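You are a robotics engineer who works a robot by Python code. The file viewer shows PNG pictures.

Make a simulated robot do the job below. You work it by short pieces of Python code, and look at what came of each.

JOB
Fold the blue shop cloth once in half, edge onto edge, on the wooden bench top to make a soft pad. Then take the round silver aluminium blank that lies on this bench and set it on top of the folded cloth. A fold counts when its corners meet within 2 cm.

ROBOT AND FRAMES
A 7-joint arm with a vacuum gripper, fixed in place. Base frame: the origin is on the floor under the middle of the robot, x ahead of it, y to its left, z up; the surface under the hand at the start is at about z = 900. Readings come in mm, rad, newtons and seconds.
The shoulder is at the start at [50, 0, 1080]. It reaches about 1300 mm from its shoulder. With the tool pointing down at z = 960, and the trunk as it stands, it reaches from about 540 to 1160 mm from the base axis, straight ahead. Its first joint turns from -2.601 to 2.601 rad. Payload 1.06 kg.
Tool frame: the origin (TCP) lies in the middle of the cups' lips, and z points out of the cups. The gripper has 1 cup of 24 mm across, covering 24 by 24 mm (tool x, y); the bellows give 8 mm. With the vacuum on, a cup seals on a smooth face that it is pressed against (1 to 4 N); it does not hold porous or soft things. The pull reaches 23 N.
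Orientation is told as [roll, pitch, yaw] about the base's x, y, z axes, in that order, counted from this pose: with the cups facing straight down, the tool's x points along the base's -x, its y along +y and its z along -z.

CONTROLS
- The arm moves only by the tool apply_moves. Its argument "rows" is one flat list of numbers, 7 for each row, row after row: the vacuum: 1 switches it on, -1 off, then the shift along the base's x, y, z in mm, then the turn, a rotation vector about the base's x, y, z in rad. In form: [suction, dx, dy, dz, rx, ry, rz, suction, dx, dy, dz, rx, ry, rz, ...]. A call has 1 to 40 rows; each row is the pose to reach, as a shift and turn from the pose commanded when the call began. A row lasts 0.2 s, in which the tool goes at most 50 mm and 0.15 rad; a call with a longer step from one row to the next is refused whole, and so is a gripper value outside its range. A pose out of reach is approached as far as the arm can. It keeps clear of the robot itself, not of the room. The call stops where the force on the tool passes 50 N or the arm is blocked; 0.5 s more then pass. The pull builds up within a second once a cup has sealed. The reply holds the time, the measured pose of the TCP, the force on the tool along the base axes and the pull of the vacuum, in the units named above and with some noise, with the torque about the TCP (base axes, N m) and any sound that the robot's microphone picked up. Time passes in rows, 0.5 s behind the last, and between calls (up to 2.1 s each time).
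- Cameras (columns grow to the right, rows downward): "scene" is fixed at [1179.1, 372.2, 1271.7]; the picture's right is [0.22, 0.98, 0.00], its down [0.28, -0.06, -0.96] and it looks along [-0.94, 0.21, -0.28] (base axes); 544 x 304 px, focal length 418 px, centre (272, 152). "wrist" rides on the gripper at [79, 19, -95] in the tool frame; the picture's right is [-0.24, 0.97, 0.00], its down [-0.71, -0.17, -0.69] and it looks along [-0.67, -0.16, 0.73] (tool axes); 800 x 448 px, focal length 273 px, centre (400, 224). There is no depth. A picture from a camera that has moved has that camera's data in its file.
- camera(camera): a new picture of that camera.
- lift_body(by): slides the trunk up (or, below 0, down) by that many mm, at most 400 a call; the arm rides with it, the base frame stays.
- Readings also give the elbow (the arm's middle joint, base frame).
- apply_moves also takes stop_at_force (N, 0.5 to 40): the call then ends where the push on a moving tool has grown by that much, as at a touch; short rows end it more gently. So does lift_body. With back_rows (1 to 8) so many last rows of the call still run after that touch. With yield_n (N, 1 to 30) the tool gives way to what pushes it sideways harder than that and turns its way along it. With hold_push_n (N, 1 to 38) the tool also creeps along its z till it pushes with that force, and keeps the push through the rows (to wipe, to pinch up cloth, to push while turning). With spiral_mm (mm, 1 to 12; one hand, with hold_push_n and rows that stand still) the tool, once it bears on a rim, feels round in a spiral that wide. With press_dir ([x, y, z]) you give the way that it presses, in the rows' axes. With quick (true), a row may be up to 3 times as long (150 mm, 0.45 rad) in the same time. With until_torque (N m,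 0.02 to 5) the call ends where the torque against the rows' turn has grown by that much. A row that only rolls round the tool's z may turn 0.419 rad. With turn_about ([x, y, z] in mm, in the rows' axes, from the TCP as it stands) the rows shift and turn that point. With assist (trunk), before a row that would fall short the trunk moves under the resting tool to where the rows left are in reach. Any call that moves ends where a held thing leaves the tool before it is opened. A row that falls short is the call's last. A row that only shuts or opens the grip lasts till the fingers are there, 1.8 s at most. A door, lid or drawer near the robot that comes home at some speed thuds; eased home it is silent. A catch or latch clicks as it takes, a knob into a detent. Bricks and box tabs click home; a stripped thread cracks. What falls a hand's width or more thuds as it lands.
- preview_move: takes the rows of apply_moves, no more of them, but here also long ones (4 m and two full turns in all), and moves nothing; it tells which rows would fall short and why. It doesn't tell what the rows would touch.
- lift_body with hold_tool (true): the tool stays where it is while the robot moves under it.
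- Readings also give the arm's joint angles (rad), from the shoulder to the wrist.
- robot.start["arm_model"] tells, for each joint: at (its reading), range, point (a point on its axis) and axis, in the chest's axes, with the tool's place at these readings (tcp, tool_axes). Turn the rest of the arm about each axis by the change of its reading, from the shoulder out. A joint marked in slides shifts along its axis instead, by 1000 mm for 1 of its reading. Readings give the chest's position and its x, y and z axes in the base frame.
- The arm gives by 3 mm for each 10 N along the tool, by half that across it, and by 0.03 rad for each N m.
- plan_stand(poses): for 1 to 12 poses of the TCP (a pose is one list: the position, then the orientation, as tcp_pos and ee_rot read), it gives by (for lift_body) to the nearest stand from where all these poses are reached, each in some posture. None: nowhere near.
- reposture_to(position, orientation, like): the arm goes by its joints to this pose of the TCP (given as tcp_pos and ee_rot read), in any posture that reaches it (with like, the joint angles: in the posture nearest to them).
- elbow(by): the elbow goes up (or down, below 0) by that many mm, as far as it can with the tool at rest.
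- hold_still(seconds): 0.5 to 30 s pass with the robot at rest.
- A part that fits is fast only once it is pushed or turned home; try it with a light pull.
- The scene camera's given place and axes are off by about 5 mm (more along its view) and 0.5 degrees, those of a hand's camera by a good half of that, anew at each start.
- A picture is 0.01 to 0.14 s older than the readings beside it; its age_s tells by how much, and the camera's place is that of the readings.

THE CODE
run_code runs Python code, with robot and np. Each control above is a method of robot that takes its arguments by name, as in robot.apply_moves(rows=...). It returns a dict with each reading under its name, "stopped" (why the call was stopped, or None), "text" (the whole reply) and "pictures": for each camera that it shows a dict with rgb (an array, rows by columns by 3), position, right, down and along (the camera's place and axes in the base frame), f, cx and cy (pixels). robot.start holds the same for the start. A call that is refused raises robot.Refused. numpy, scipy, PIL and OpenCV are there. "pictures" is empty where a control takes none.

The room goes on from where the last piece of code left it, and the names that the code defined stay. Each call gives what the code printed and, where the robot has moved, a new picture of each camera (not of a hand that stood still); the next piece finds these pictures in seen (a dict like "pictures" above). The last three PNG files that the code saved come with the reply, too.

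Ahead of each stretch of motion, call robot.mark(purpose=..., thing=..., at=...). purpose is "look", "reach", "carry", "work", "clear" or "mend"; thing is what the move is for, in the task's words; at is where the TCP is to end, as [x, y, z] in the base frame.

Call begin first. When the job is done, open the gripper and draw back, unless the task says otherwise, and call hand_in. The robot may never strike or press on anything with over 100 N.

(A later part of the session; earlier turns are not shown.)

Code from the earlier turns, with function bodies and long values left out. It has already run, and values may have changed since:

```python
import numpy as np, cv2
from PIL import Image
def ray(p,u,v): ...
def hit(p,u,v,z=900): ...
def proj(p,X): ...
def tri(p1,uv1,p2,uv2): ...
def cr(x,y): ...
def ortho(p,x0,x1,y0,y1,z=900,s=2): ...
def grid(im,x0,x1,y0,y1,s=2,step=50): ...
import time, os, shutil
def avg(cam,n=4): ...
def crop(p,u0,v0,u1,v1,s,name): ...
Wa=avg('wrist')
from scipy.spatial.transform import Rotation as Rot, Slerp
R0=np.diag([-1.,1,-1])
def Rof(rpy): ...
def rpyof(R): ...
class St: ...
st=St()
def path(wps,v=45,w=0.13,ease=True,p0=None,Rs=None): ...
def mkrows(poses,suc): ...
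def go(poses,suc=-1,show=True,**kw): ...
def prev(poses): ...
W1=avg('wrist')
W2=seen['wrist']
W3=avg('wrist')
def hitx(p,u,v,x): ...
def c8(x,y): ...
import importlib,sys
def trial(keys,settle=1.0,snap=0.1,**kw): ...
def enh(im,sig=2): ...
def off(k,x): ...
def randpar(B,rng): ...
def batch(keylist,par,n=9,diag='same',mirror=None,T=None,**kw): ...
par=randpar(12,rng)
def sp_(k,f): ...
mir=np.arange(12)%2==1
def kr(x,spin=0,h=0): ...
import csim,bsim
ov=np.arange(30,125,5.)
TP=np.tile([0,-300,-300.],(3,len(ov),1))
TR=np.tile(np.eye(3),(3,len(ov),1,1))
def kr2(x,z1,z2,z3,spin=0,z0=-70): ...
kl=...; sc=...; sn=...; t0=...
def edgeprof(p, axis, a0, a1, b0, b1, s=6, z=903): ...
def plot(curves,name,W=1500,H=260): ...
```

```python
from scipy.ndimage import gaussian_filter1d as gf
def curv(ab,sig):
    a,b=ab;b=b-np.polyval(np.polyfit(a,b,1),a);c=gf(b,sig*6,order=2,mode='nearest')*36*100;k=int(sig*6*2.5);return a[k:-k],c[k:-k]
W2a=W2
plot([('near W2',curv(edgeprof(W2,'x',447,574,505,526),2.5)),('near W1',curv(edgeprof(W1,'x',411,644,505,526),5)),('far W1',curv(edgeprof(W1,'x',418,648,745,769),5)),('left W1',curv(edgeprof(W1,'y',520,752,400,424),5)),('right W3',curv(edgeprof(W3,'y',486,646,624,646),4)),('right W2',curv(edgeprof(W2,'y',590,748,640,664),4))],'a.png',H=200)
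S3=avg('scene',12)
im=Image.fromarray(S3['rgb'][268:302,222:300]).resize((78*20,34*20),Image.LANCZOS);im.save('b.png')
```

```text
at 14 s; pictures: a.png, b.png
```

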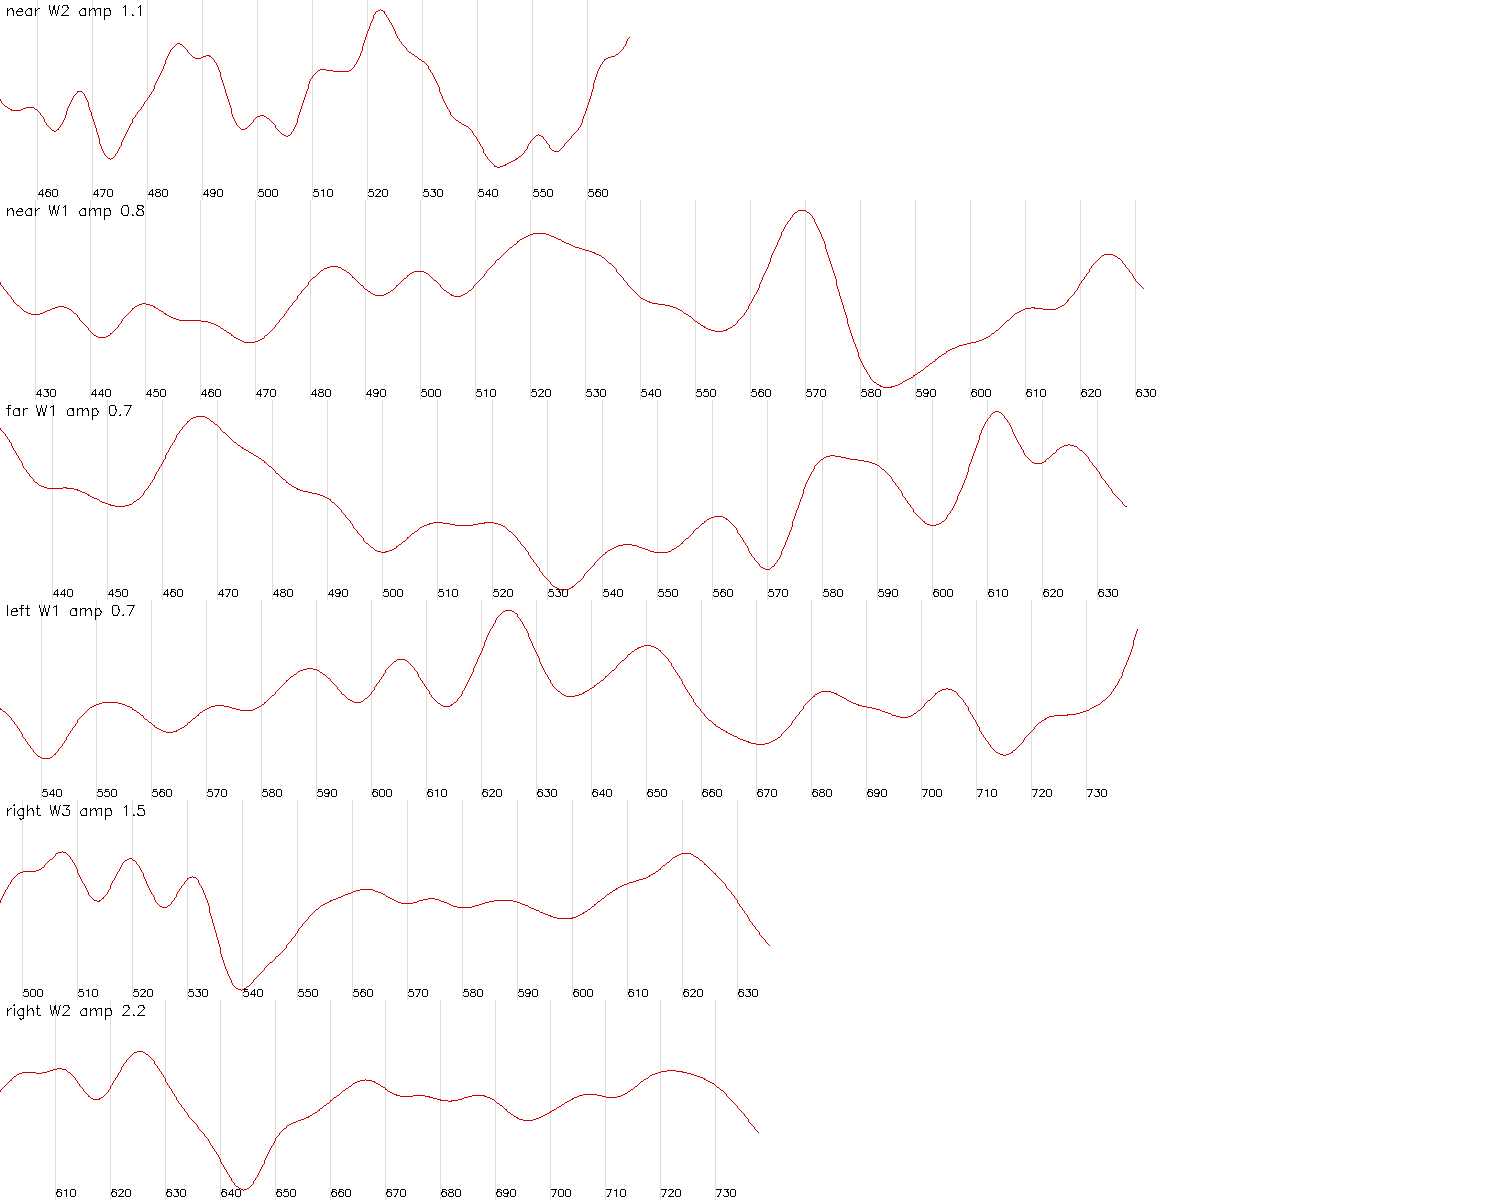

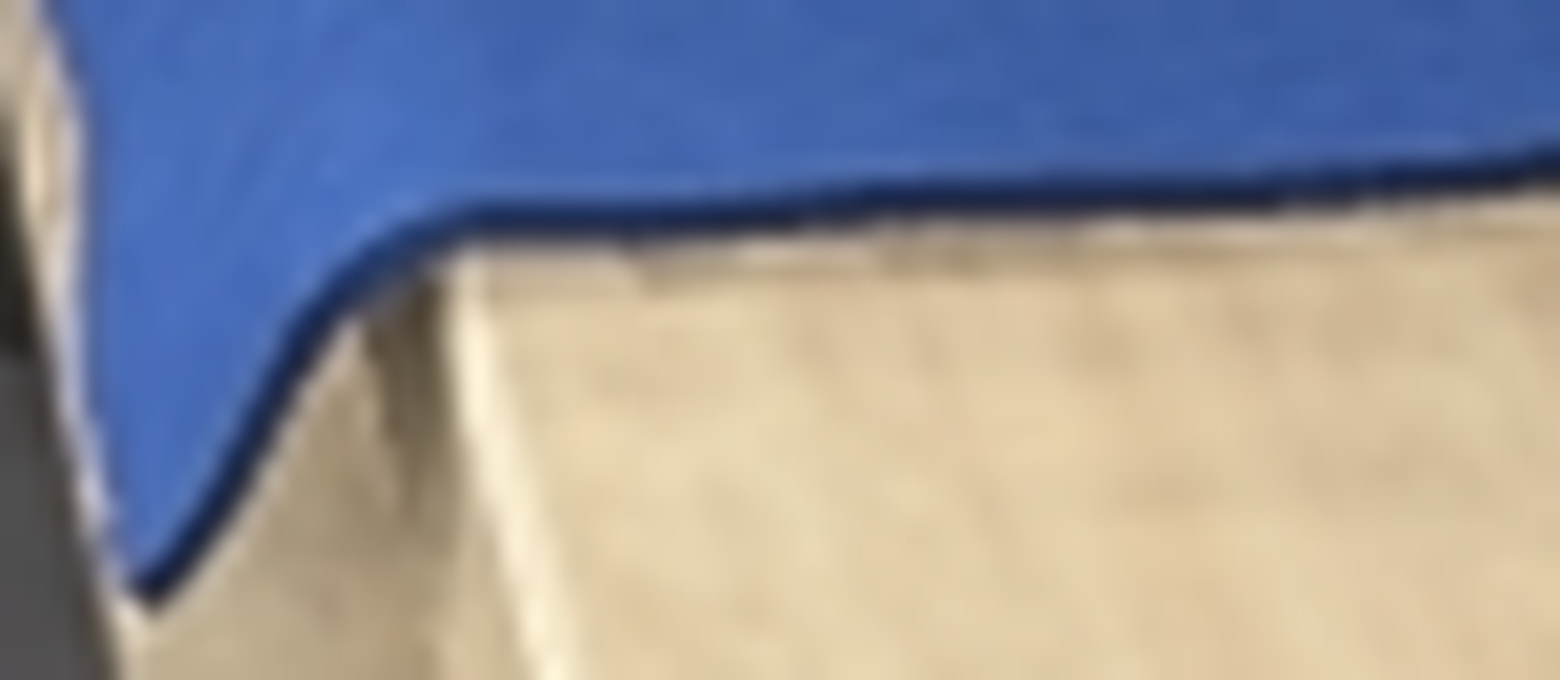

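```python
s=open('bsim.py').read()
s=s.replace("    if x0 is not None:x=x0.astype(F).copy()\n","""    ss=np.maximum(-x[1],0);RR=F(18);th=np.minimum(ss/RR,np.where(g('over',38)<45,1.0,1.4));rest=ss-th*RR
    x[1]=np.where(ss>0,-(RR*np.sin(th)+rest*np.cos(th)),x[1]);x[2]-=RR*(1-np.cos(th))+rest*np.sin(th)-F(2)*(np.abs(x[1])<25)
    if x0 is not None:x=x0.astype(F).copy()
""")
s=s.replace("        ci,cb=np.nonzero(","        f[1]-=np.where((x[2]<-5)&(x[1]>-rad),kt*F(0.5)*(x[1]+rad),F(0))\n        ci,cb=np.nonzero(")
s=s.replace("&(np.minimum(x[2][ea],x[2][eb])<rad))","&(np.minimum(x[2][ea],x[2][eb])<rad)&(np.maximum(x[2][ea],x[2][eb])>-4))")
s=s.replace("pen=rad-(P*nr).sum(0)\n","pen=np.minimum(rad-(P*nr).sum(0),F(1.5))\n")
s=s.replace("fric(ac,nr,fn,V,mcs,","fric(ac,nr,fn,V,np.where(q[2]>-cls-2,mcs,mb[sb]),").replace("mc=g('mu_c',1);","mc=g('mu_c',1);mb=g('mu_b',0.8);")
open('bsim.py','w').write(s)
sys.path.insert(0,'.')
for m in ('csim','bsim'): sys.modules.pop(m,None)
import csim,bsim
kbs=np.array([.2,.3,.45,.6,.8,1,1.3,1.7])
TP=np.tile([0,-300,-300.],(3,len(kbs),1));TR=np.tile(np.eye(3),(3,len(kbs),1,1))
for n in (9,10,11,13):
  for ln in (0,1):
    x,_=bsim.simulate(n,'same',dict(over=40,kb=kbs,hd=0.008,line=ln),TP,TR,0.02,0.3)
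    X=x.reshape(3,n,n,-1)
    print(n,ln);print(np.c_[X[1,0,0],X[1,-1,0],X[2,0,0],X[2,-1,0]].T)
ov=np.arange(30,115,10.)
TP=np.tile([0,-300,-300.],(3,len(ov),1));TR=np.tile(np.eye(3),(3,len(ov),1,1))
for n,kb in ((9,1.1),(11,.8),(13,.6)):
    x,_=bsim.simulate(n,'same',dict(over=ov,kb=kb,hd=0.008),TP,TR,0.02,0.3)
    X=x.reshape(3,n,n,-1)
    print(n);print(np.c_[ov,X[1,n//2,0],X[2,n//2,0],X[1,n//2,-1]+ov-240].T)
```

```text
9 0
[[-13.7 -15.7 -18.3 -20.7 -23.5 -25.7 -28.4 -31. ]
 [-10.3 -11.3 -12.9 -14.6 -16.8 -18.9 -21.5 -24.4]
 [-28.9 -28.8 -28.3 -27.5 -26.3 -25.  -23.1 -20.8]
 [-30.5 -30.5 -30.5 -30.3 -29.9 -29.4 -28.4 -26.9]]
9 1
[[-13.2 -15.  -17.4 -19.7 -22.3 -24.6 -27.3 -30. ]
 [-12.8 -14.5 -16.9 -19.1 -21.6 -23.7 -26.3 -29. ]
 [-29.2 -29.1 -28.7 -28.1 -27.1 -26.  -24.2 -22. ]
 [-30.2 -30.  -29.6 -29.  -28.1 -27.  -25.4 -23.4]]
10 0
[[-17.  -19.  -21.7 -23.9 -26.2 -28.  -30.2 -32.4]
 [-12.4 -13.6 -15.5 -17.2 -19.3 -21.1 -23.4 -25.9]
 [-28.6 -28.1 -27.3 -26.3 -24.9 -23.6 -21.7 -19.3]
 [-30.5 -30.4 -30.1 -29.8 -29.1 -28.5 -27.4 -25.9]]
10 1
[[-16.5 -18.4 -21.  -23.1 -25.4 -27.2 -29.5 -31.8]
 [-15.  -16.8 -19.2 -21.2 -23.5 -25.4 -27.6 -29.7]
 [-28.8 -28.4 -27.7 -26.8 -25.6 -24.3 -22.5 -20.1]
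 [-30.1 -29.7 -29.  -28.2 -27.1 -25.9 -24.3 -22.5]]
11 0
[[-18.9 -20.9 -23.4 -25.4 -27.4 -29.  -30.8 -32.9]
 [-14.  -15.3 -17.1 -18.7 -20.6 -22.3 -24.4 -26.8]
 [-29.  -28.4 -27.3 -26.2 -24.9 -23.7 -21.9 -19.5]
 [-32.  -31.7 -31.3 -30.9 -30.2 -29.4 -28.2 -26.5]]
11 1
[[-18.6 -20.5 -22.9 -24.9 -26.9 -28.4 -30.3 -32.3]
 [-16.4 -18.2 -20.5 -22.4 -24.4 -26.  -28.  -30.2]
 [-29.2 -28.7 -27.7 -26.7 -25.4 -24.3 -22.6 -20.4]
 [-31.5 -30.9 -30.  -29.1 -28.  -26.8 -25.2 -23.1]]
13 0
[[ -5.5  -8.1 -12.4 -15.9 -19.9 -23.  -26.8 -30.2]
 [ -2.   -3.4  -5.7  -8.  -11.1 -14.1 -18.2 -22.5]
 [-38.3 -37.8 -36.6 -35.2 -33.2 -31.2 -28.2 -24.7]
 [-38.9 -38.8 -38.6 -38.2 -37.4 -36.4 -34.7 -31.9]]
13 1
[[ -4.8  -7.1 -10.7 -14.  -17.7 -21.1 -24.9 -28.5]
 [ -5.1  -7.3 -10.9 -14.1 -17.8 -20.8 -24.7 -28.3]
 [-38.5 -38.1 -37.2 -36.1 -34.5 -32.5 -29.9 -26.7]
 [-38.6 -38.2 -37.3 -36.3 -34.7 -32.9 -30.3 -27.1]]
9
[[  30.    40.    50.    60.    70.    80.    90.   100.   110. ]
 [ -17.7  -25.8  -26.9  -12.8  -20.7   -8.4   -8.1  -16.    -7.2]
 [ -22.9  -25.4  -38.8  -57.2  -60.   -88.4  -88.4  -92.2 -119. ]
 [   0.     0.1   -2.4   -0.2   -0.3  -10.2   -0.4   -1.8  -10.9]]
11
[[  30.    40.    50.    60.    70.    80.    90.   100.   110. ]
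 [ -22.1  -25.8  -15.9  -21.3   -9.6  -15.6   -6.6  -10.    -6.1]
 [ -16.9  -26.5  -44.6  -50.6  -70.   -72.8  -94.8  -95.6 -119.3]
 [   0.    -0.     0.1   -0.6   -1.7   -0.4   -6.3   -0.2  -10.7]]
13
[[  30.    40.    50.    60.    70.    80.    90.   100.   110. ]
 [ -22.9  -14.7  -20.2  -10.8  -16.2   -7.4  -12.9   -5.8   -5. ]
 [ -15.9  -35.8  -41.1  -57.7  -63.3  -78.6  -85.8  -99.2 -119.8]
 [  -0.     0.    -0.1   -0.    -0.7    0.1   -2.4   -0.1  -10.5]]
at 14 s; pictures: none, as the robot has not moved
```

```python
AM=robot.start['arm_model'];CH=np.array([-0.9,0.2,1080.2])
def fk(q,ch=None):
    ch=CH if ch is None else ch
    R=np.eye(3);t=np.zeros(3);pts=[]
    for i in range(7):
        a=np.array(AM['axis'][i]);a=a/np.linalg.norm(a);p=np.array(AM['point'][i]);d=q[i]-AM['at'][i]
        pts.append(R@p+t+ch)
        if AM['slides'][i]: t=t+R@a*1000*d
        else:
            Ri=Rot.from_rotvec(a*d).as_matrix();t=t+R@(p-Ri@p);R=R@Ri
    return R@np.array(AM['tcp'])+t+ch,R@np.array(AM['tool_axes']).T,np.array(pts)
from scipy.optimize import least_squares
def ik(p,R,q0,ch=None):
    ex=lambda u:np.r_[u[:3],u[2],u[3:]]
    def res(u):
        P,RR,_=fk(ex(u),ch);return np.r_[P-p,300*Rot.from_matrix(RR@R.T).as_rotvec()]
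    q0=np.array(q0);return ex(least_squares(res,np.r_[q0[:3],q0[4:]]).x)
def Rt(tilt,yaw,spin): return Rot.from_euler('ZXZ',np.radians([yaw,tilt,spin])).as_matrix()@R0
q=np.array(st.last['joint angles']);print(fk(q)[0],st.last['tcp_pos'])
np.set_printoptions(precision=2,suppress=True)
for p,a in [((508,463,935),(0,0,-90)),((508,463,935),(0,-76,-90)),((520,420,935),(30,-76,-90)),((540,390,900),(60,-76,-90)),((570,432,850),(90,-76,-90)),((570,500,960),(90,-85,-90)),((570,650,950),(80,-90,-90)),((570,650,950),(40,-90,-90)),((570,650,950),(0,-90,-90))]:
    q=ik(np.array(p,float),Rt(*a),q);print(p,a,q)
```

```text
[508.5 462.8 901.2] [508.9, 462.6, 900.3]
(508, 463, 935) (0, 0, -90) [-0.79  1.64  0.09  0.09 -0.   -1.64  2.36]
(508, 463, 935) (0, -76, -90) [-0.79  1.64  0.09  0.09 -0.   -1.64  3.69]
(520, 420, 935) (30, -76, -90) [-0.81  1.61  0.03  0.03 -0.3  -1.17  3.76]
(540, 390, 900) (60, -76, -90) [-0.82  1.4   0.    0.   -0.91 -0.64  4.25]
(570, 432, 850) (90, -76, -90) [-0.86  1.15  0.04  0.04 -2.1  -0.73  5.38]
(570, 500, 960) (90, -85, -90) [-0.97  1.37  0.06  0.06 -1.73 -0.9   4.97]
(570, 650, 950) (80, -90, -90) [-1.1   1.44  0.13  0.13 -1.44 -1.09  4.77]
(570, 650, 950) (40, -90, -90) [-1.02  1.59  0.14  0.14 -0.62 -1.25  4.26]
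(570, 650, 950) (0, -90, -90) [-0.9   1.65  0.18  0.18 -0.   -1.65  4.04]
at 14 s; pictures: none, as the robot has not moved
```

```python
robot.mark(purpose='reach',thing='blue shop cloth',at=[515,440,945])
ps=[(st.p+[0,0,8],st.R)]+path([((515,440,945),Rt(0,0,85))],w=0.145,p0=st.p+[0,0,8])
r=go(ps)
S4=avg('scene',6);W4=avg('wrist')
crop(S4,160,90,330,304,6,'a.png')
```

```text
time_s: 17.0
tcp_pos: [514.7, 439.1, 943.7]
ee_rot: [0.004, -0.002, 1.483]
wrist_force: [1.3, 0.6, 0.9]
ft_torque: [0.01, 0.01, 0.01]
pull: 0.0
joint angles: [-0.756, 1.66, 0.08, 0.08, 0.003, -1.66, -0.728]
elbow: [441.5, 367.8, 1130.4]
joints allow a turn about the tool's z of: [3.665, -2.269]
trunk travel left (down, up): [-575.0, 135.0]
chest position: [-0.8, 0.2, 1080.2]
chest axes: [[1.0, 0.0, 0.0], [0.0, 1.0, -0.0001], [0.0, 0.0001, 1.0]]
at 17 s; pictures: scene, wrist, a.png
```

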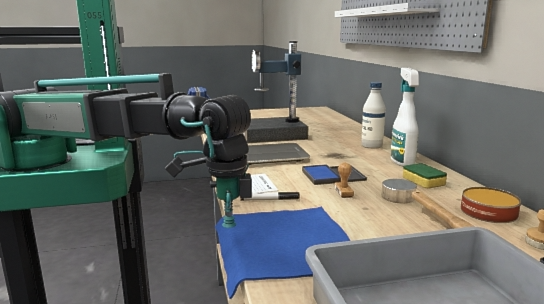

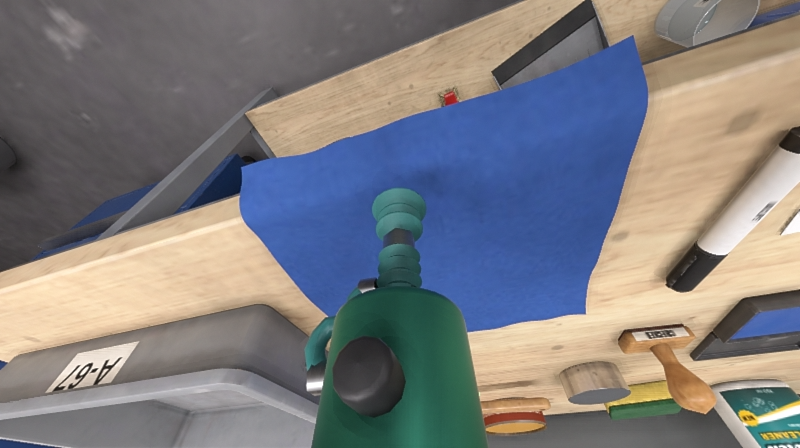

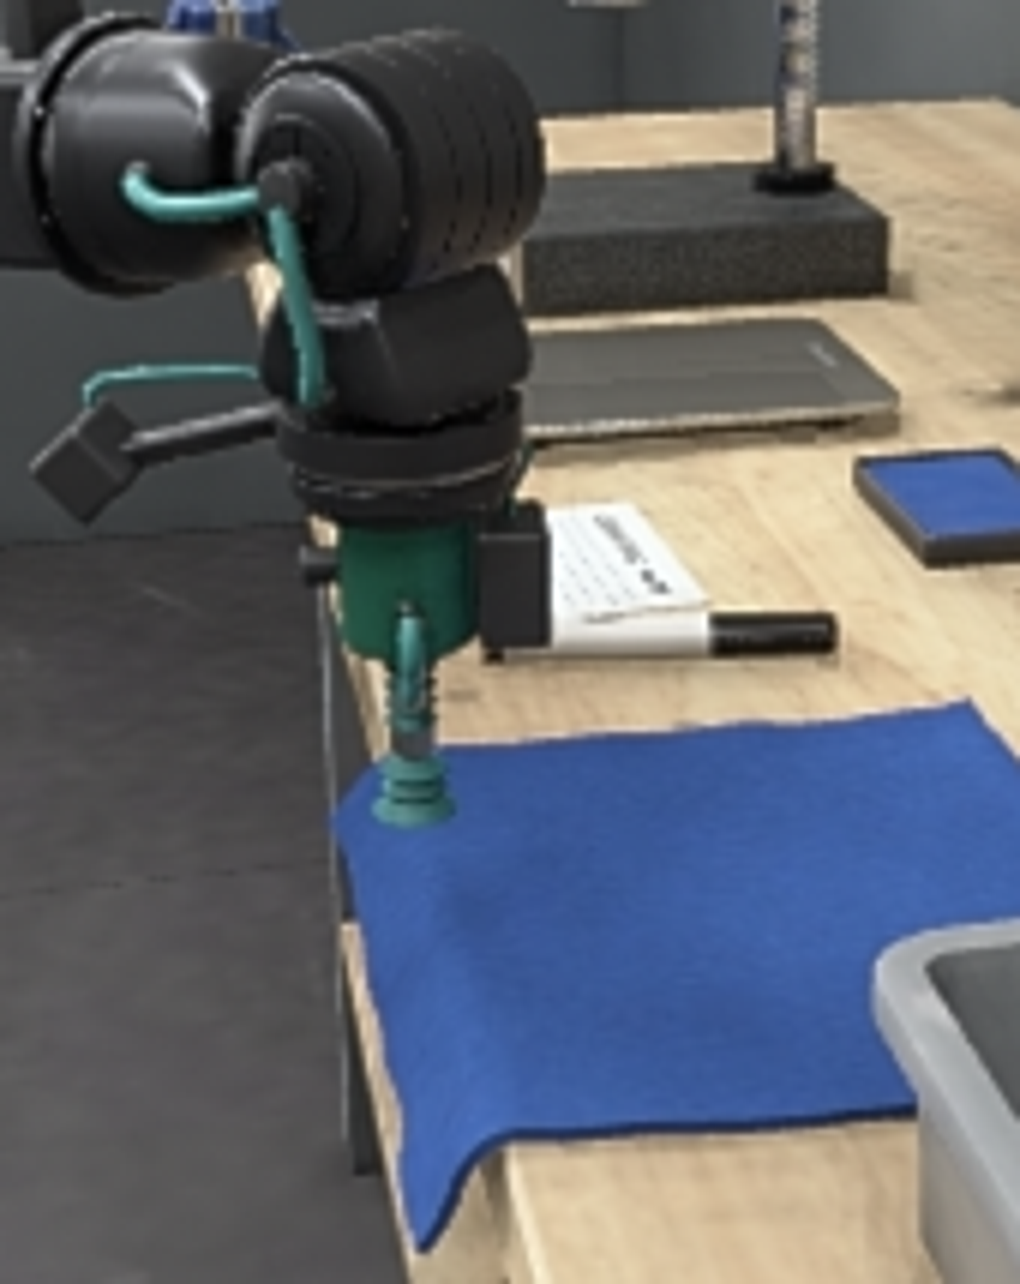

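```python
Image.fromarray(W4['rgb'][::-1,::-1]).resize((1600,896),Image.LANCZOS).save('a.png')
def c6(x,y): return (160+x/6-.5,90+y/6-.5)
print('B',tri(S4,c6(422,1248),W4,(242,166)),'A',tri(S4,c6(331,823),W4,(633,36)),'D',tri(S4,c6(970,700),W4,(586,313)))
def hity(p,u,v,y):
    o,d=ray(p,u,v); return o+d*(y-o[1])/d[1]
crop(W4,600,0,800,150,6,'b.png');crop(W4,0,140,300,320,5,'c.png')
```

```text
B (array([625.21, 426.09, 873.76]), np.float64(6.696881633167355)) A (array([385.74, 425.38, 876.98]), np.float64(4.611147293510791)) D (array([394.29, 655.38, 905.35]), np.float64(1.1459120508658946))
at 17 s; pictures: a.png, b.png, c.png
```

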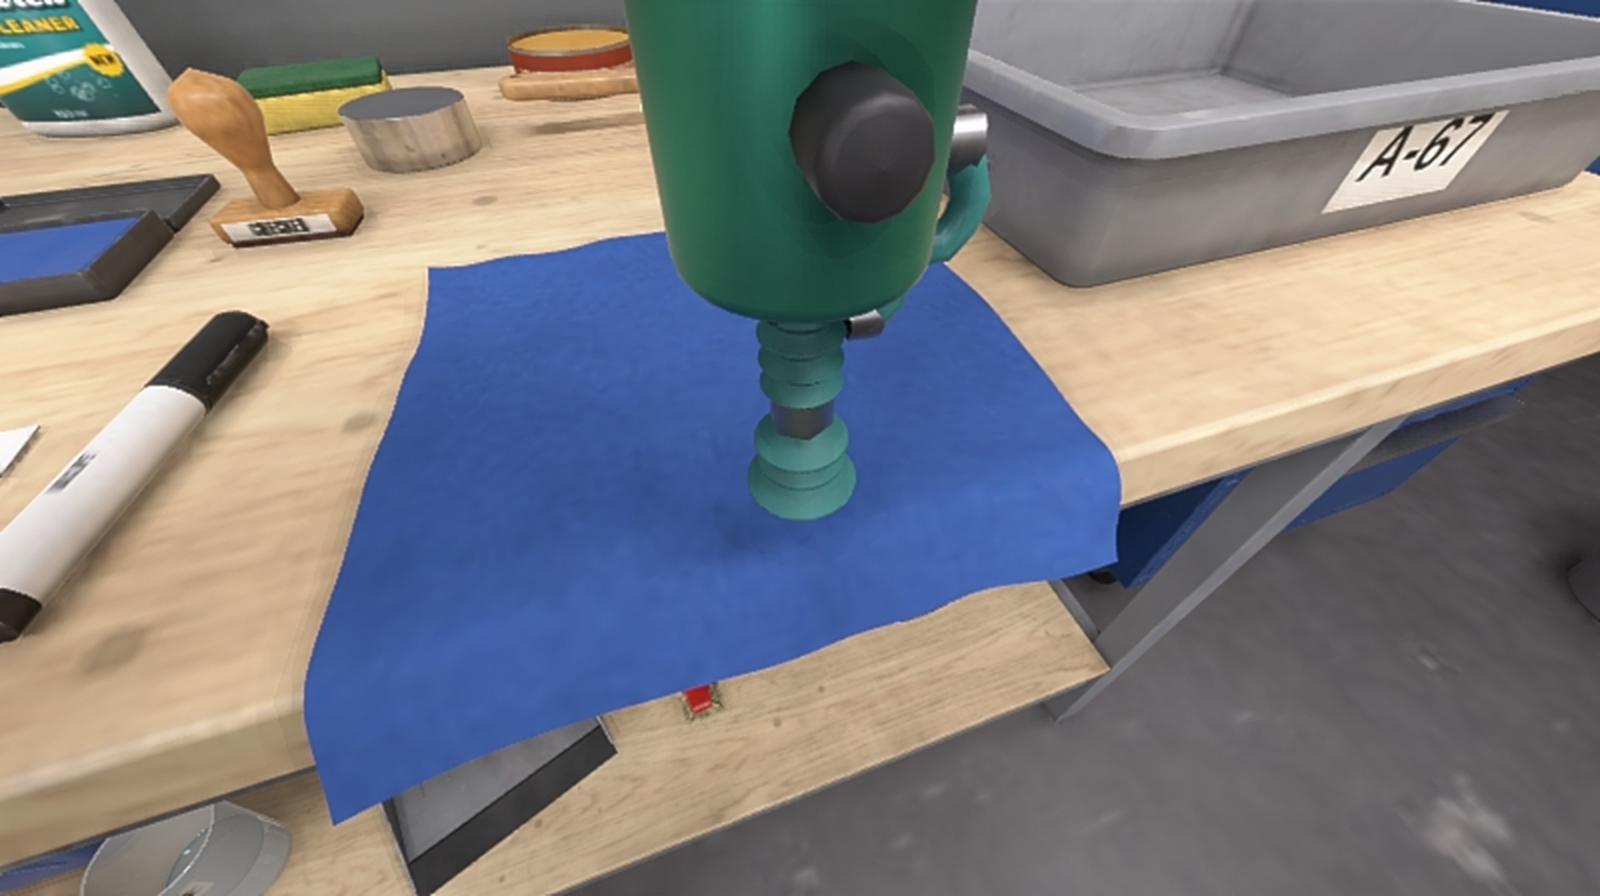

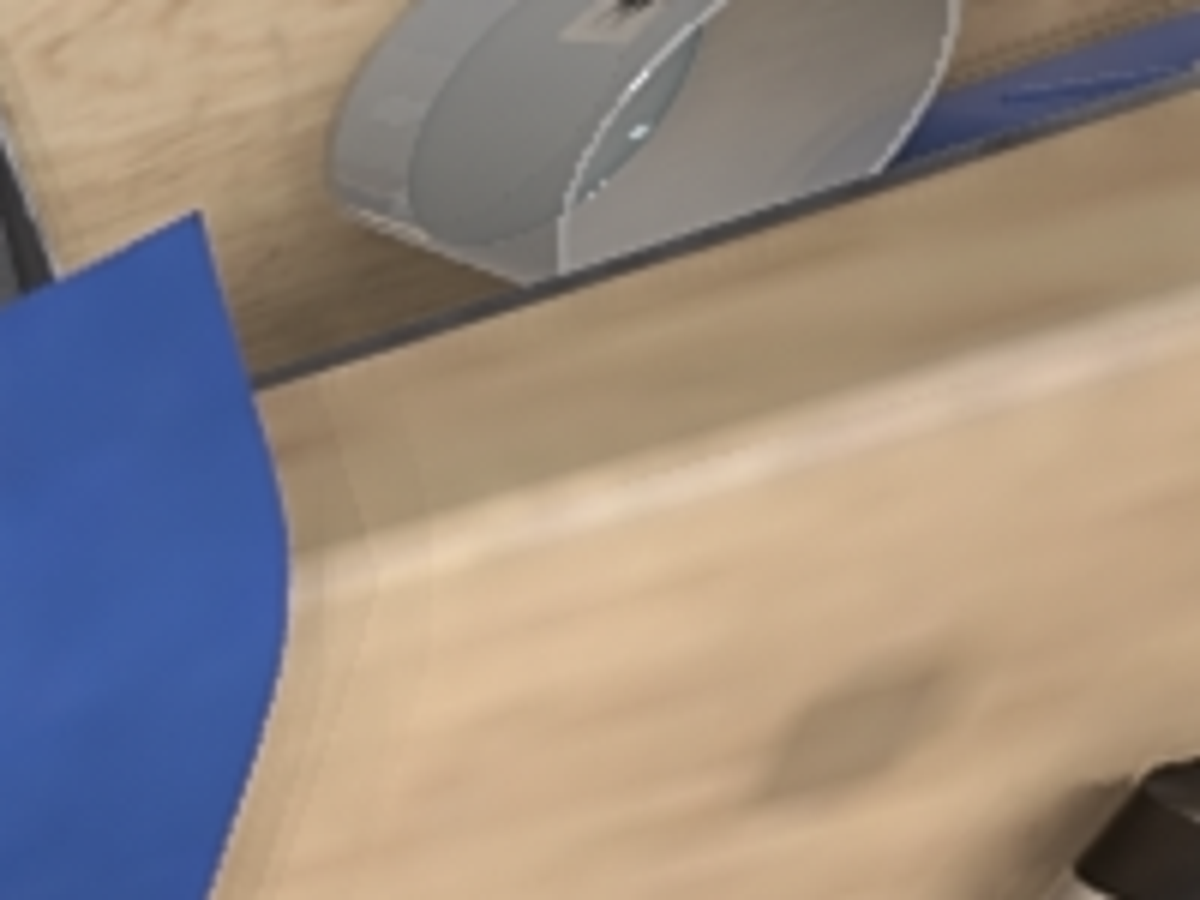

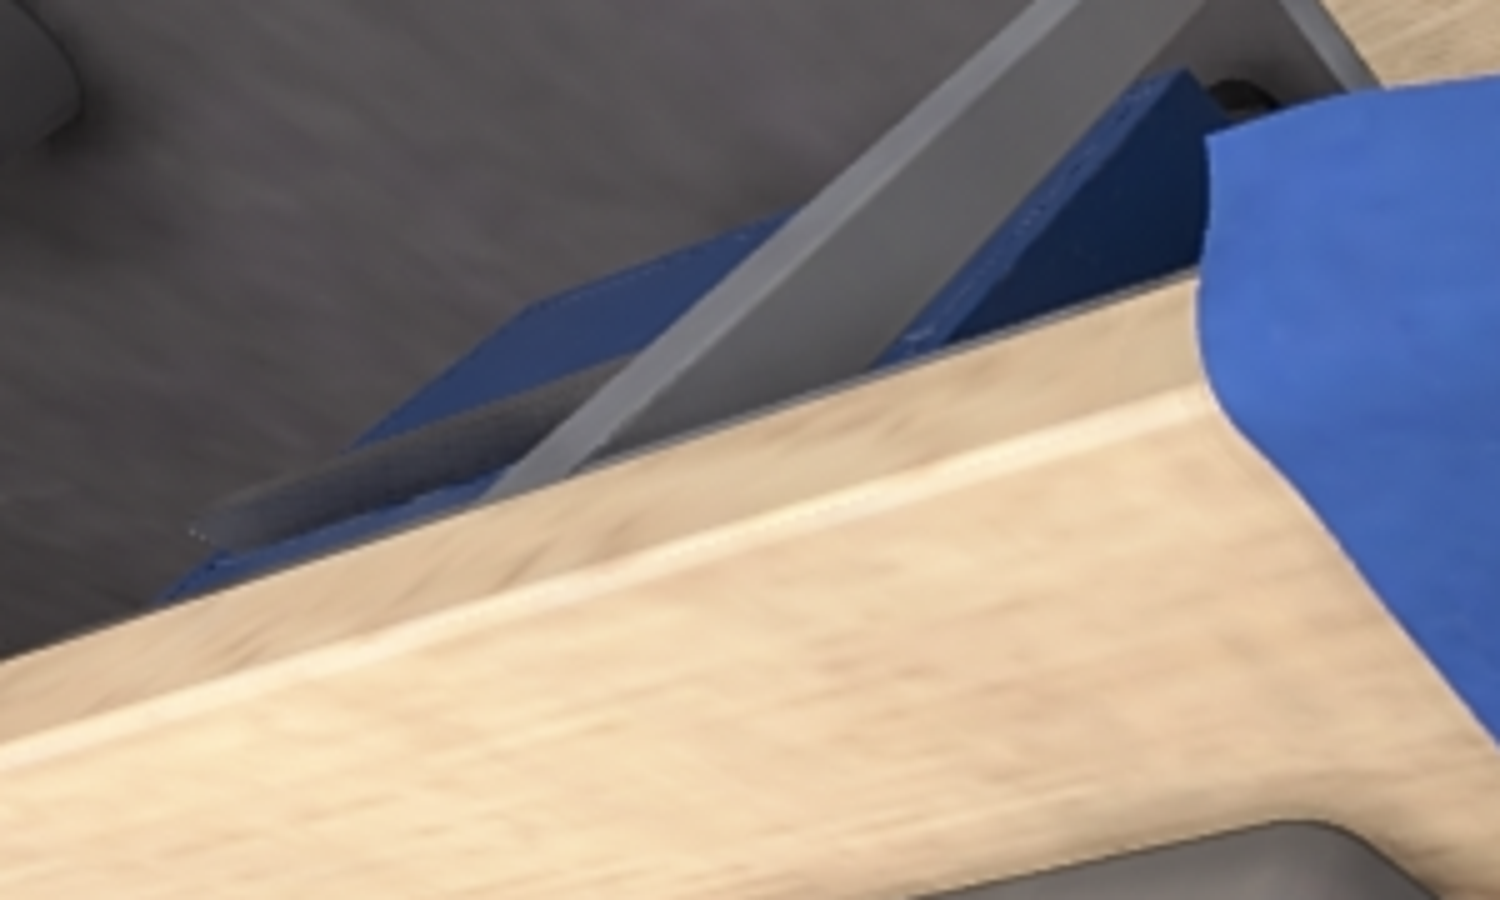

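```python
s=open('bsim.py').read()
s=s.replace("def sdf(q,cl,sr,bar):","def sdf(q,cl,sr,bar,fl):").replace("        for c,hh in bar:\n","        for ib,(c,hh) in enumerate(bar):\n").replace("d=o+np.minimum(mx,0)-F(1);","d=o+np.minimum(mx,0)-F(1)+fl[ib];")
s=s.replace("sdf(q[:,si,sb],cl[sb],sr[sb],bar)","sdf(q[:,si,sb],cl[sb],sr[sb],bar,FL[:,sb])").replace("sdf(q,cls,srs,bar)","sdf(q,cls,srs,bar,FL[:,sb])")
s=s.replace("    ea,eb=c.e.T;","    FL=np.array([(1-g('on%d'%i,1))*F(1000) for i in range(len(bar) if bar else 1)],F)\n    ea,eb=c.e.T;")
s=s.replace("(18,-100,-55),(34,-165,-100),(38,-235,-160)","(19,-100,-55),(35,-230,-100)")
open('bsim.py','w').write(s)
src=r'''
import os
os.environ['OMP_NUM_THREADS']='1';os.environ['OPENBLAS_NUM_THREADS']='1'
import sys,pickle,time,numpy as np,bsim
BAR=[((-30,0,-74),(11,16,19)),((70,17,-106),(34,9,9))]
KB={9:(.75,1.6),10:(.5,1.4),11:(.5,1.3),13:(.8,1.7)}
def randpar(n,B,rng):
    lo,hi=KB[n];u=lambda a,b:a+(b-a)*(rng.permutation(B)+rng.random(B))/B
    on=u(0,1)
    return dict(kb=np.exp(u(np.log(lo),np.log(hi))),line=(u(0,1)<0.25)*1.,mu_t=u(.35,.7),mu_c=u(.7,1.4),mu_b=u(.4,1.1),damp=np.exp(u(0,np.log(8))),hd=u(.004,.011 if n==13 else .025),cl=u(8,20),sr=u(6,9),over=u(-3,3),dx=u(-5,5),on0=(on<.7)*1.,on1=(on<.4)*1.)
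PTS=[(0,12,0),(-20,11,0),(-56,19,0),(-100,36,0),(-135,46,0),(-193,53,0)]
def clear(P,R):
    # least clearance to the bench (top layer allowance of 5 mm)
    best=np.full(len(P),1e9);a=np.linspace(0,2*np.pi,12,endpoint=False);L=[]
    for s,r,_ in PTS:L+=[(r*np.cos(t),r*np.sin(t),s) for t in a]
    L+=[(-41,y,z) for y in(-16,16) for z in(-55,-93)]+[(x,y,z) for x in (73,105) for y in (5,37) for z in (-88,-122)]
    X=P[:,None]+np.einsum('tab,kb->tka',R,np.array(L,float));y=X[...,1];z=X[...,2]
    d1=np.where((y<0)&(z>5),np.hypot(y,z-5),np.maximum(-y,z-5));d1=np.where(z<-42,np.maximum(-42-z,-y),d1);d2=np.maximum(22-y,z+38)
    return np.minimum(d1,d2).min(1)
def metrics(x,n):
    X=np.nan_to_num(x.reshape(3,n,n,-1),nan=999.);D=X[:2,0,-1];C=X[:2,-1,-1];ux=(C-D)/np.maximum(np.linalg.norm(C-D,axis=0),1);uy=np.stack([-ux[1],ux[0]])
    U=((X[:2]-D[:,None,None])*ux[:,None,None]).sum(0);V=((X[:2]-D[:,None,None])*uy[:,None,None]).sum(0)
    ex=np.abs(U[:,0]-np.linspace(0,240,n)[:,None]).max(0);ey=-V[:,0];m=ey.mean(0);sk=np.abs(ey-m).max(0)
    zf=(np.abs(np.diff(V,axis=1)).sum(1)-(V[:,0]+V[:,-1]-2*V.min(1))).max(0)
    far=np.maximum(np.abs(V[:,-1]).max(0),np.abs(U[:,-1]-np.linspace(0,240,n)[:,None]).max(0))
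    dirty=np.maximum.reduce([ex,sk,zf/2,far,X[2,:,0].max(0)-5]);cor=np.maximum(np.hypot(U[0,0],V[0,0]),np.hypot(U[-1,0]-240,V[-1,0]))
    sh=np.maximum(np.abs(X[0,0,-1]+120),np.abs(X[0,-1,-1]-120))+0.3*np.abs(X[1,:,-1].mean(0)-200)
    cost=0.6*(dirty>18)+0.5*np.minimum(dirty/120,1)+0.6*np.minimum(np.abs(m)/200,1)+0.3*(cor>18)+0.2*np.minimum(sh/100,1)
    return dict(cost=cost,dirty=dirty,ey=m,cor=cor,sh=sh)
def evalset(job):
    cands,n,diag,B,seed,kw=job;rng=np.random.default_rng(seed);par=randpar(n,B,rng);par.update(kw.get('par',{}));jit=rng.normal(0,1.2,(B,3))
    T=max(k[-1][0] for _,k in cands)+0.55;TP=[];TR=[];P={k:np.tile(v,len(cands)) for k,v in par.items()}
    P['over']=P['over']+np.repeat([o for o,_ in cands],B)
    for o,k in cands:
        p,R=bsim.traj(k,T)
        for b in range(B):TP.append(p+jit[b]);TR.append(R)
    x,sn=bsim.simulate(n,diag,P,np.stack(TP,1),np.stack(TR,1),0.02,T,pre=0.3,bar=kw.get('bar',BAR),snap=kw.get('snap'))
    out={k:v.reshape(len(cands),B) for k,v in metrics(x,n).items()}
    if kw.get('snap'):out['sn']=sn;out['par']=par
    return out
'''
open('opt.py','w').write(src)
sys.path.insert(0,'.')
for m in ('csim','bsim','opt'): sys.modules.pop(m,None)
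import csim,bsim,opt
def kk(x,yaw=-72,z1=48,z2=65,z3=65,tl=85,sp=-90): return [(0,x,-16,-62,90,yaw,-90),(0.5,x,-16,12,90,yaw,-90),(0.8,x,0,z1,tl+2,yaw-3,-90),(1.2,x,50,z2,tl,yaw-6,sp),(1.6,x,110,z3,tl-5,yaw-10,sp),(2.0,x,165,50,70,yaw-12,sp),(2.3,x,215,45,60,yaw-12,sp)]
cands=[(o,k) for o in (38,48) for k in (kk(60),kk(45),kk(60,-55),kk(45,-55,55,75,75,75),kk(60,-65,55,80,80,75))]
for o,k in cands[:5]: print(opt.clear(*bsim.traj(k,2.5)).min())
for n,d in ((9,'same'),(9,'other'),(11,'alt')):
    t0=time.time();o=opt.evalset((cands,n,d,6,1,{}));print(n,d,time.time()-t0);print(np.c_[o['dirty'],o['ey']].round().astype(int))
```

```text
2.63100299581248
2.63100299581248
6.097282069193774
6.097282069193774
5.051944204309674
9 same 15.246038436889648
[[  1   0   1   0   0   0   0  60  60  60 120  60]
 [100   0  90   1   0   0  23  60  80  60  60  60]
 [ 69   1  30  22   0   2  20  60 120 103 180  60]
 [ 87   5   1   0   0   1  28 225  60  60 120  60]
 [ 33   5  89  59  90   1  33 226 210 221 214  60]
 [  0  30   0   0   0   0   0 120  60  60 120  60]
 [ 92   0   0  95  49  17  39  60  60 -25 -47 -14]
 [  9   0   0   0   0   1   1  60   0  60  60  60]
 [ 91  30  96   1   0   7  38 120 -28   0 120  36]
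 [ 28   0  32   0  26   1  37  60 144 120  97  60]]
9 other 15.032831192016602
[[ 61   1  60   1   0   1 130 120 130 120 180 120]
 [ 61   1  60   1   0  30 130 120 130 120 180  90]
 [ 90   0  60  60   0   1  85 120 130 130 120  60]
 [ 88  67  67  90   1   1  92 137 149  80 120 120]
 [ 61   5   5  60   5   6 130 224 223 130 225 228]
 [ 34  90  30   0  61  91  98  80 120  60 130  78]
 [ 53  91  60   2   0   1  30  80 130  60  60  60]
 [ 62  90  62  60   0   0 148  80 147 130 120  60]
 [ 62   1  91  90  90   0 148  60  80  80  80  60]
 [ 61  48  90   1  90   1 130 164  80 120  80 120]]
11 alt 18.464122533798218
[[ 48   0  24   0   0   0 157 144 144  96 144  96]
 [ 98   1 104  95   1   1  32  48  28  33  96  48]
 [ 72   1   1   1   0   1 117  96  48  96  96  96]
 [ 96   1  95  95   0   1  40  48  35  27  48  48]
 [  1   2   1   1   1   2 228 222 220 227 223 229]
 [  1  85   2   0   0   0 203 118 201  96  96  48]
 [ 77   0   2  95   0   0 145  96 201 -12  96  48]
 [ 91   1   2   1   0   1  77  96 201  96  96  48]
 [  1   1   2   1   3   0 203  96 201  48 202  48]
 [ 85   3   2   1   4   0 124 205 201 144 208  96]]
at 17 s; pictures: none, as the robot has not moved
```

```python
sys.path.insert(0,'.');import csim,bsim,opt
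def kf(h=85,y0=-9,tl=(85,70,40,15,0),x=0,f=1.5): return sp_([(0,x,y0,-55,90,0,-90),(0.8,x,y0,10,90,0,-90),(1.4,x,15,h*.7,tl[0],0,-90),(2.0,x,60,h,tl[1],0,-90),(2.6,x,120,h*.85,tl[2],0,-90),(3.2,x,170,h*.45,tl[3],0,-90),(3.6,x,205,20,tl[4],0,-90)],f)
cands=[(38,k) for k in (kf(70),kf(85),kf(100),kf(70,tl=(70,40,10,-10,-20)),kf(85,tl=(70,40,10,-10,-20)),kf(85,-15),kf(100,-15),kf(85,-15,tl=(70,40,10,-10,-20)))]
CARD=[((-24,0,2),(38,63,3))]
for n,d in ((9,'same'),(11,'alt'),(13,'same')):
    t0=time.time();o=opt.evalset((cands,n,d,8,1,dict(bar=CARD,par=dict(on0=np.ones(8)))));print(n,d,time.time()-t0);print(np.c_[o['dirty'],o['ey']].round().astype(int))
crop(W4,740,190,800,260,14,'a.png')
```

```text
9 same 26.347354888916016
[[  1   0   0   1   1   1   1   1   0   0   0   0   0   0   0   0]
 [  1   0   0   0   5   1   1   1   0   0   0   0 -43   0 -54   0]
 [  3   1   4   0   5   2  59   1 -48 -60 -33   0 -49   0 -50   0]
 [  0   0  11   0   2   1  60   2   0   0  30   0   0  60  10   0]
 [  1   0   1   1   0   1   2   2   0   0   0   0   0   0   0   0]
 [ 30   1   1   1   1   2  65   1  60   0   0   0   0   0  -6   0]
 [  1   0   1   0   1   1  59   1   0   0   0   0   0   0 -32   0]
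 [  2   0   1   0   1   0  60   8  60  60  60   0   0  60  10   6]]
11 alt 26.065043687820435
[[  2   0   0   1   1   0   1   0   1   0   0   0   0   0   0   0]
 [  1   1   0   1   1   2   2   0   0   0   0   0 -23   0 -48   0]
 [  1   1   0   1   2   1   2  50 -25   0   0   0 -48   0 -48  13]
 [  1   0   0   1  14   1   1  49  48  48  48  48  31  48   0  59]
 [ 19   0   0  22   2  20   2  48  16   0   0  30   0  30  -1  55]
 [  1   0   0   0   0   0   1   0  48   0   0  48   0  48   0  48]
 [  0   0   0   1   0   2   1  48   0   0   0   0   0   0   0  13]
 [  0   0   0   0   1   0  25  48  48  48  48  48  48  48  28  61]]
13 same 25.47068500518799
[[ 23   1   2   1   2   2  14   5  21  40  40  40   1  40 -19   0]
 [  1  16   4   0   0   4  13  15   0  30  40  40   0  40 -10 -11]
 [  0   3   5  17   2   4   2   1   0   0   0  30  -1   1   0   0]
 [  3   2  19   1   2   4   1   1  41  80  54  40  40  41  41  40]
 [  2   0   4   2  14   3   5   2  40  80  40  40  32  40   1  40]
 [  2  17   3   2   3  21   3  61  40  52  40  40  40  62  40  -4]
 [  2  15   4   1  13   5   4   5   0  32  40  40  10  40   0   0]
 [  3   1   3   2   3   4   2  20  39  80  40  80  40  40  40  29]]
at 17 s; pictures: a.png
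```

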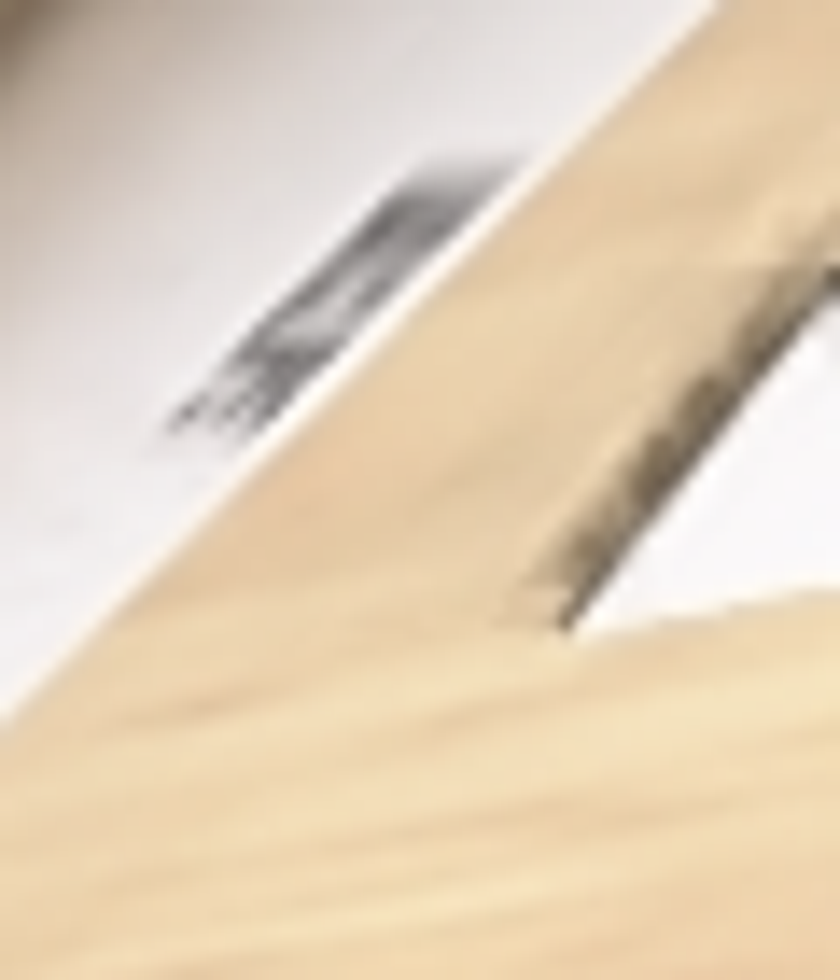

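```python
a=grid(ortho(Wa,120,360,470,650,z=901,s=5),120,360,470,650,s=5,step=20)
Image.fromarray(a).save('a.png')
print(hit(W4,740+575/14-.5,190+640/14-.5,901.5))
for spin in (180,200):
  q=np.array(st.last['joint angles'])
  for p,a in [((400,500,960),(0,0,130)),((214,566,902),(0,2,spin-2)),((400,450,980),(20,0,spin)),((510,400,930),(55,0,spin)),((510,400,860),(90,0,spin)),((510,440,850),(90,0,spin)),((510,440,910),(90,0,spin)),((510,507,985),(70,0,spin)),((510,567,972),(40,0,spin)),((510,650,925),(0,0,spin))]:
    q=ik(np.array(p,float),Rt(*a),q);print(p,a,q)
```

```text
[272.02 584.91 901.5 ]
(400, 500, 960) (0, 0, 130) [-0.96  1.69  0.07  0.07 -0.   -1.69 -1.31]
(214, 566, 902) (0, 2, 178) [-1.29  1.6   0.05  0.05 -0.   -1.6  -1.85]
(400, 450, 980) (20, 0, 180) [-0.83  1.73  0.02  0.02  0.23 -1.47 -2.31]
(510, 400, 930) (55, 0, 180) [-0.48  1.49  0.02  0.02  0.93 -1.13 -2.91]
(510, 400, 860) (90, 0, 180) [-0.42  1.16  0.04  0.04  1.75 -1.19 -3.59]
(510, 440, 850) (90, 0, 180) [-0.49  1.16  0.05  0.05  1.78 -1.12 -3.61]
(510, 440, 910) (90, 0, 180) [-0.49  1.26  0.03  0.03  1.74 -1.1  -3.5 ]
(510, 507, 985) (70, 0, 180) [-0.62  1.52  0.04  0.04  1.18 -0.98 -2.96]
(510, 567, 972) (40, 0, 180) [-0.77  1.63  0.08  0.08  0.53 -1.16 -2.47]
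(510, 650, 925) (0, 0, 180) [-0.95  1.62  0.16  0.16 -0.   -1.62 -2.19]
(400, 500, 960) (0, 0, 130) [-0.96  1.69  0.07  0.07 -0.   -1.69 -1.31]
(214, 566, 902) (0, 2, 198) [-1.29  1.6   0.05  0.05 -0.   -1.6  -2.2 ]
(400, 450, 980) (20, 0, 200) [-0.83  1.73  0.02  0.02  0.23 -1.47 -2.65]
(510, 400, 930) (55, 0, 200) [-0.48  1.49  0.02  0.02  0.93 -1.13 -3.26]
(510, 400, 860) (90, 0, 200) [-0.42  1.16  0.04  0.04  1.75 -1.19 -3.94]
(510, 440, 850) (90, 0, 200) [-0.49  1.16  0.05  0.05  1.78 -1.12 -3.95]
(510, 440, 910) (90, 0, 200) [-0.49  1.26  0.03  0.03  1.74 -1.1  -3.84]
(510, 507, 985) (70, 0, 200) [-0.62  1.52  0.04  0.04  1.18 -0.98 -3.31]
(510, 567, 972) (40, 0, 200) [-0.77  1.63  0.08  0.08  0.53 -1.16 -2.82]
(510, 650, 925) (0, 0, 200) [-0.95  1.62  0.16  0.16 -0.   -1.62 -2.54]
at 17 s; pictures: a.png
```

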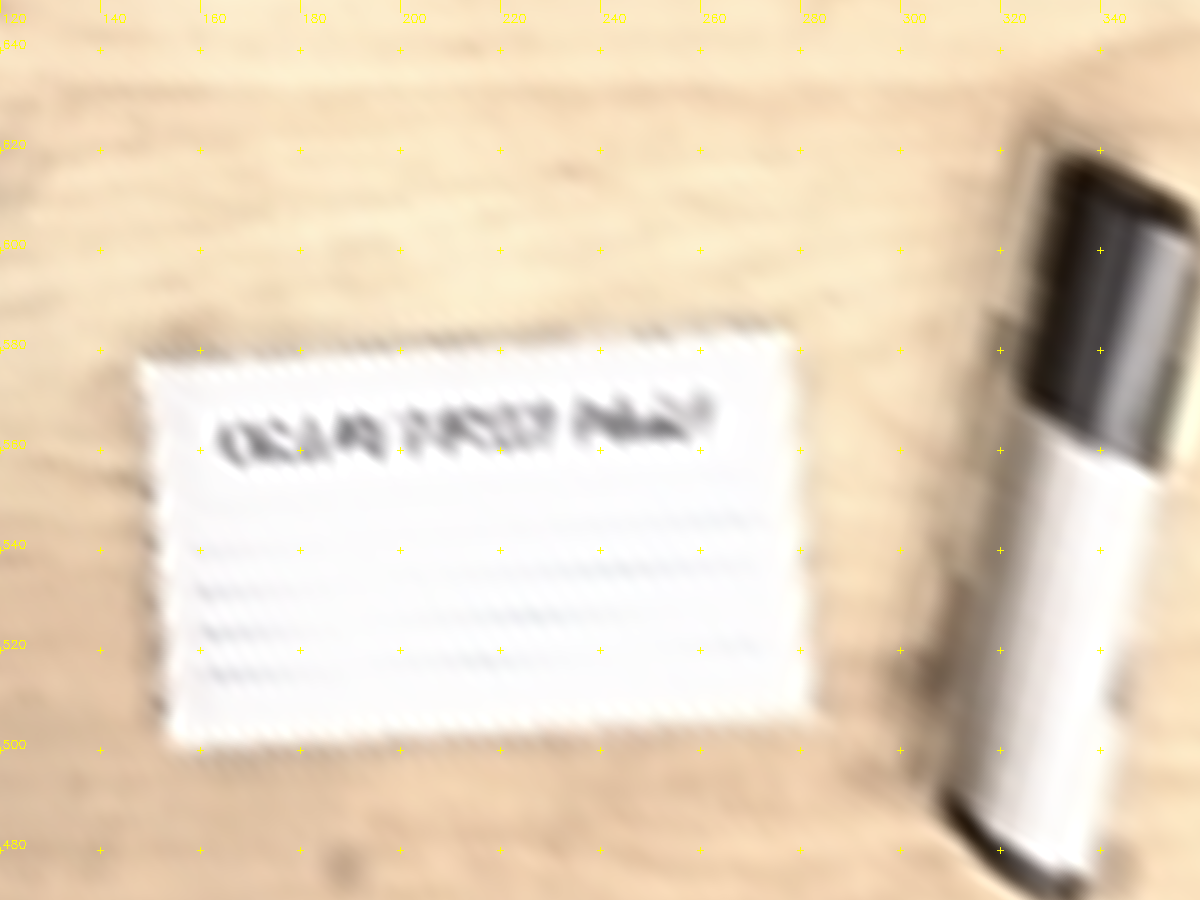

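```python
sys.path.insert(0,'.');import csim,bsim,opt
CARD=[((-22,0,1),(38,64,2.5))]
cands=[(34,k) for k in (kf(75,-8),kf(85,-8),kf(95,-8),kf(105,-8),kf(95,-8,f=0.8))]
ims=[]
def prof(sn,n,b,col=(0,)):
    im=np.full((330,640,3),255,np.uint8);P=lambda y,z:np.c_[130+2*np.atleast_1d(y),270-2*np.atleast_1d(z)].astype(np.int32)
    cv2.rectangle(im,(130,270),(640,330),(230,210,170),-1)
    for i,(x,p,R) in enumerate(sn):
        X=x[:,:,b].reshape(3,n,n);c=tuple(int(v) for v in cv2.applyColorMap(np.uint8([[i*255//len(sn)]]),cv2.COLORMAP_TURBO)[0,0])
        cv2.polylines(im,[P(X[1,n//2],X[2,n//2])],False,c,2)
        e=p[b]+np.array([[16,0,0],[-60,0,0.]])@R[b].T;cv2.polylines(im,[P(e[:,1],e[:,2])],False,(120,120,120),1)
    return im
for n,d in ((9,'same'),(13,'same')):
    o=opt.evalset((cands[:4],n,d,8,2,dict(bar=CARD,snap=0.16,par=dict(on0=np.ones(8)))));print(n,d);print(np.c_[o['dirty'],o['ey']].round().astype(int));print(o['par']['mu_b'],o['par']['kb'])
    ims.append(np.hstack([prof(o['sn'],n,b) for b in (16,17,18)]))
    ims.append(np.hstack([prof(o['sn'],n,b) for b in (0,1,2)]))
Image.fromarray(np.vstack(ims)).save('f4.png')
```

```text
9 same
[[  0   1  60   1  60   0  22   1   0   0  10   0  10   0   6   0]
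 [  1   0  60   1  61   1  24   1 -60   0  10   0  10   0   7   0]
 [  1   1  60   0  72   1   1   1 -60   0  10   0   2   0   0   0]
 [  1   0  58   0  82   1   0   1 -60   0   9   0 -35   0   0   0]]
[0.58 0.74 0.41 0.96 0.53 1.07 0.79 0.92] [0.99 1.06 1.25 1.48 0.77 1.15 0.9  1.42]
13 same
[[ 4 22 22  3  2  3  1  3 40 59 18 40 40 40 41 40]
 [ 4  2 23  3  0  4  2  3  0 40 21 40  0  1 41 80]
 [ 2  4  1 21  4  4  5  4  0 39  0 14  0  0  0 40]
 [ 1 15  1  2  5  3  4  4  0 12  0  0 -1  0  0 40]]
[0.58 0.74 0.41 0.96 0.53 1.07 0.79 0.92] [1.06 1.13 1.33 1.57 0.83 1.22 0.96 1.51]
at 17 s; pictures: f4.png
```

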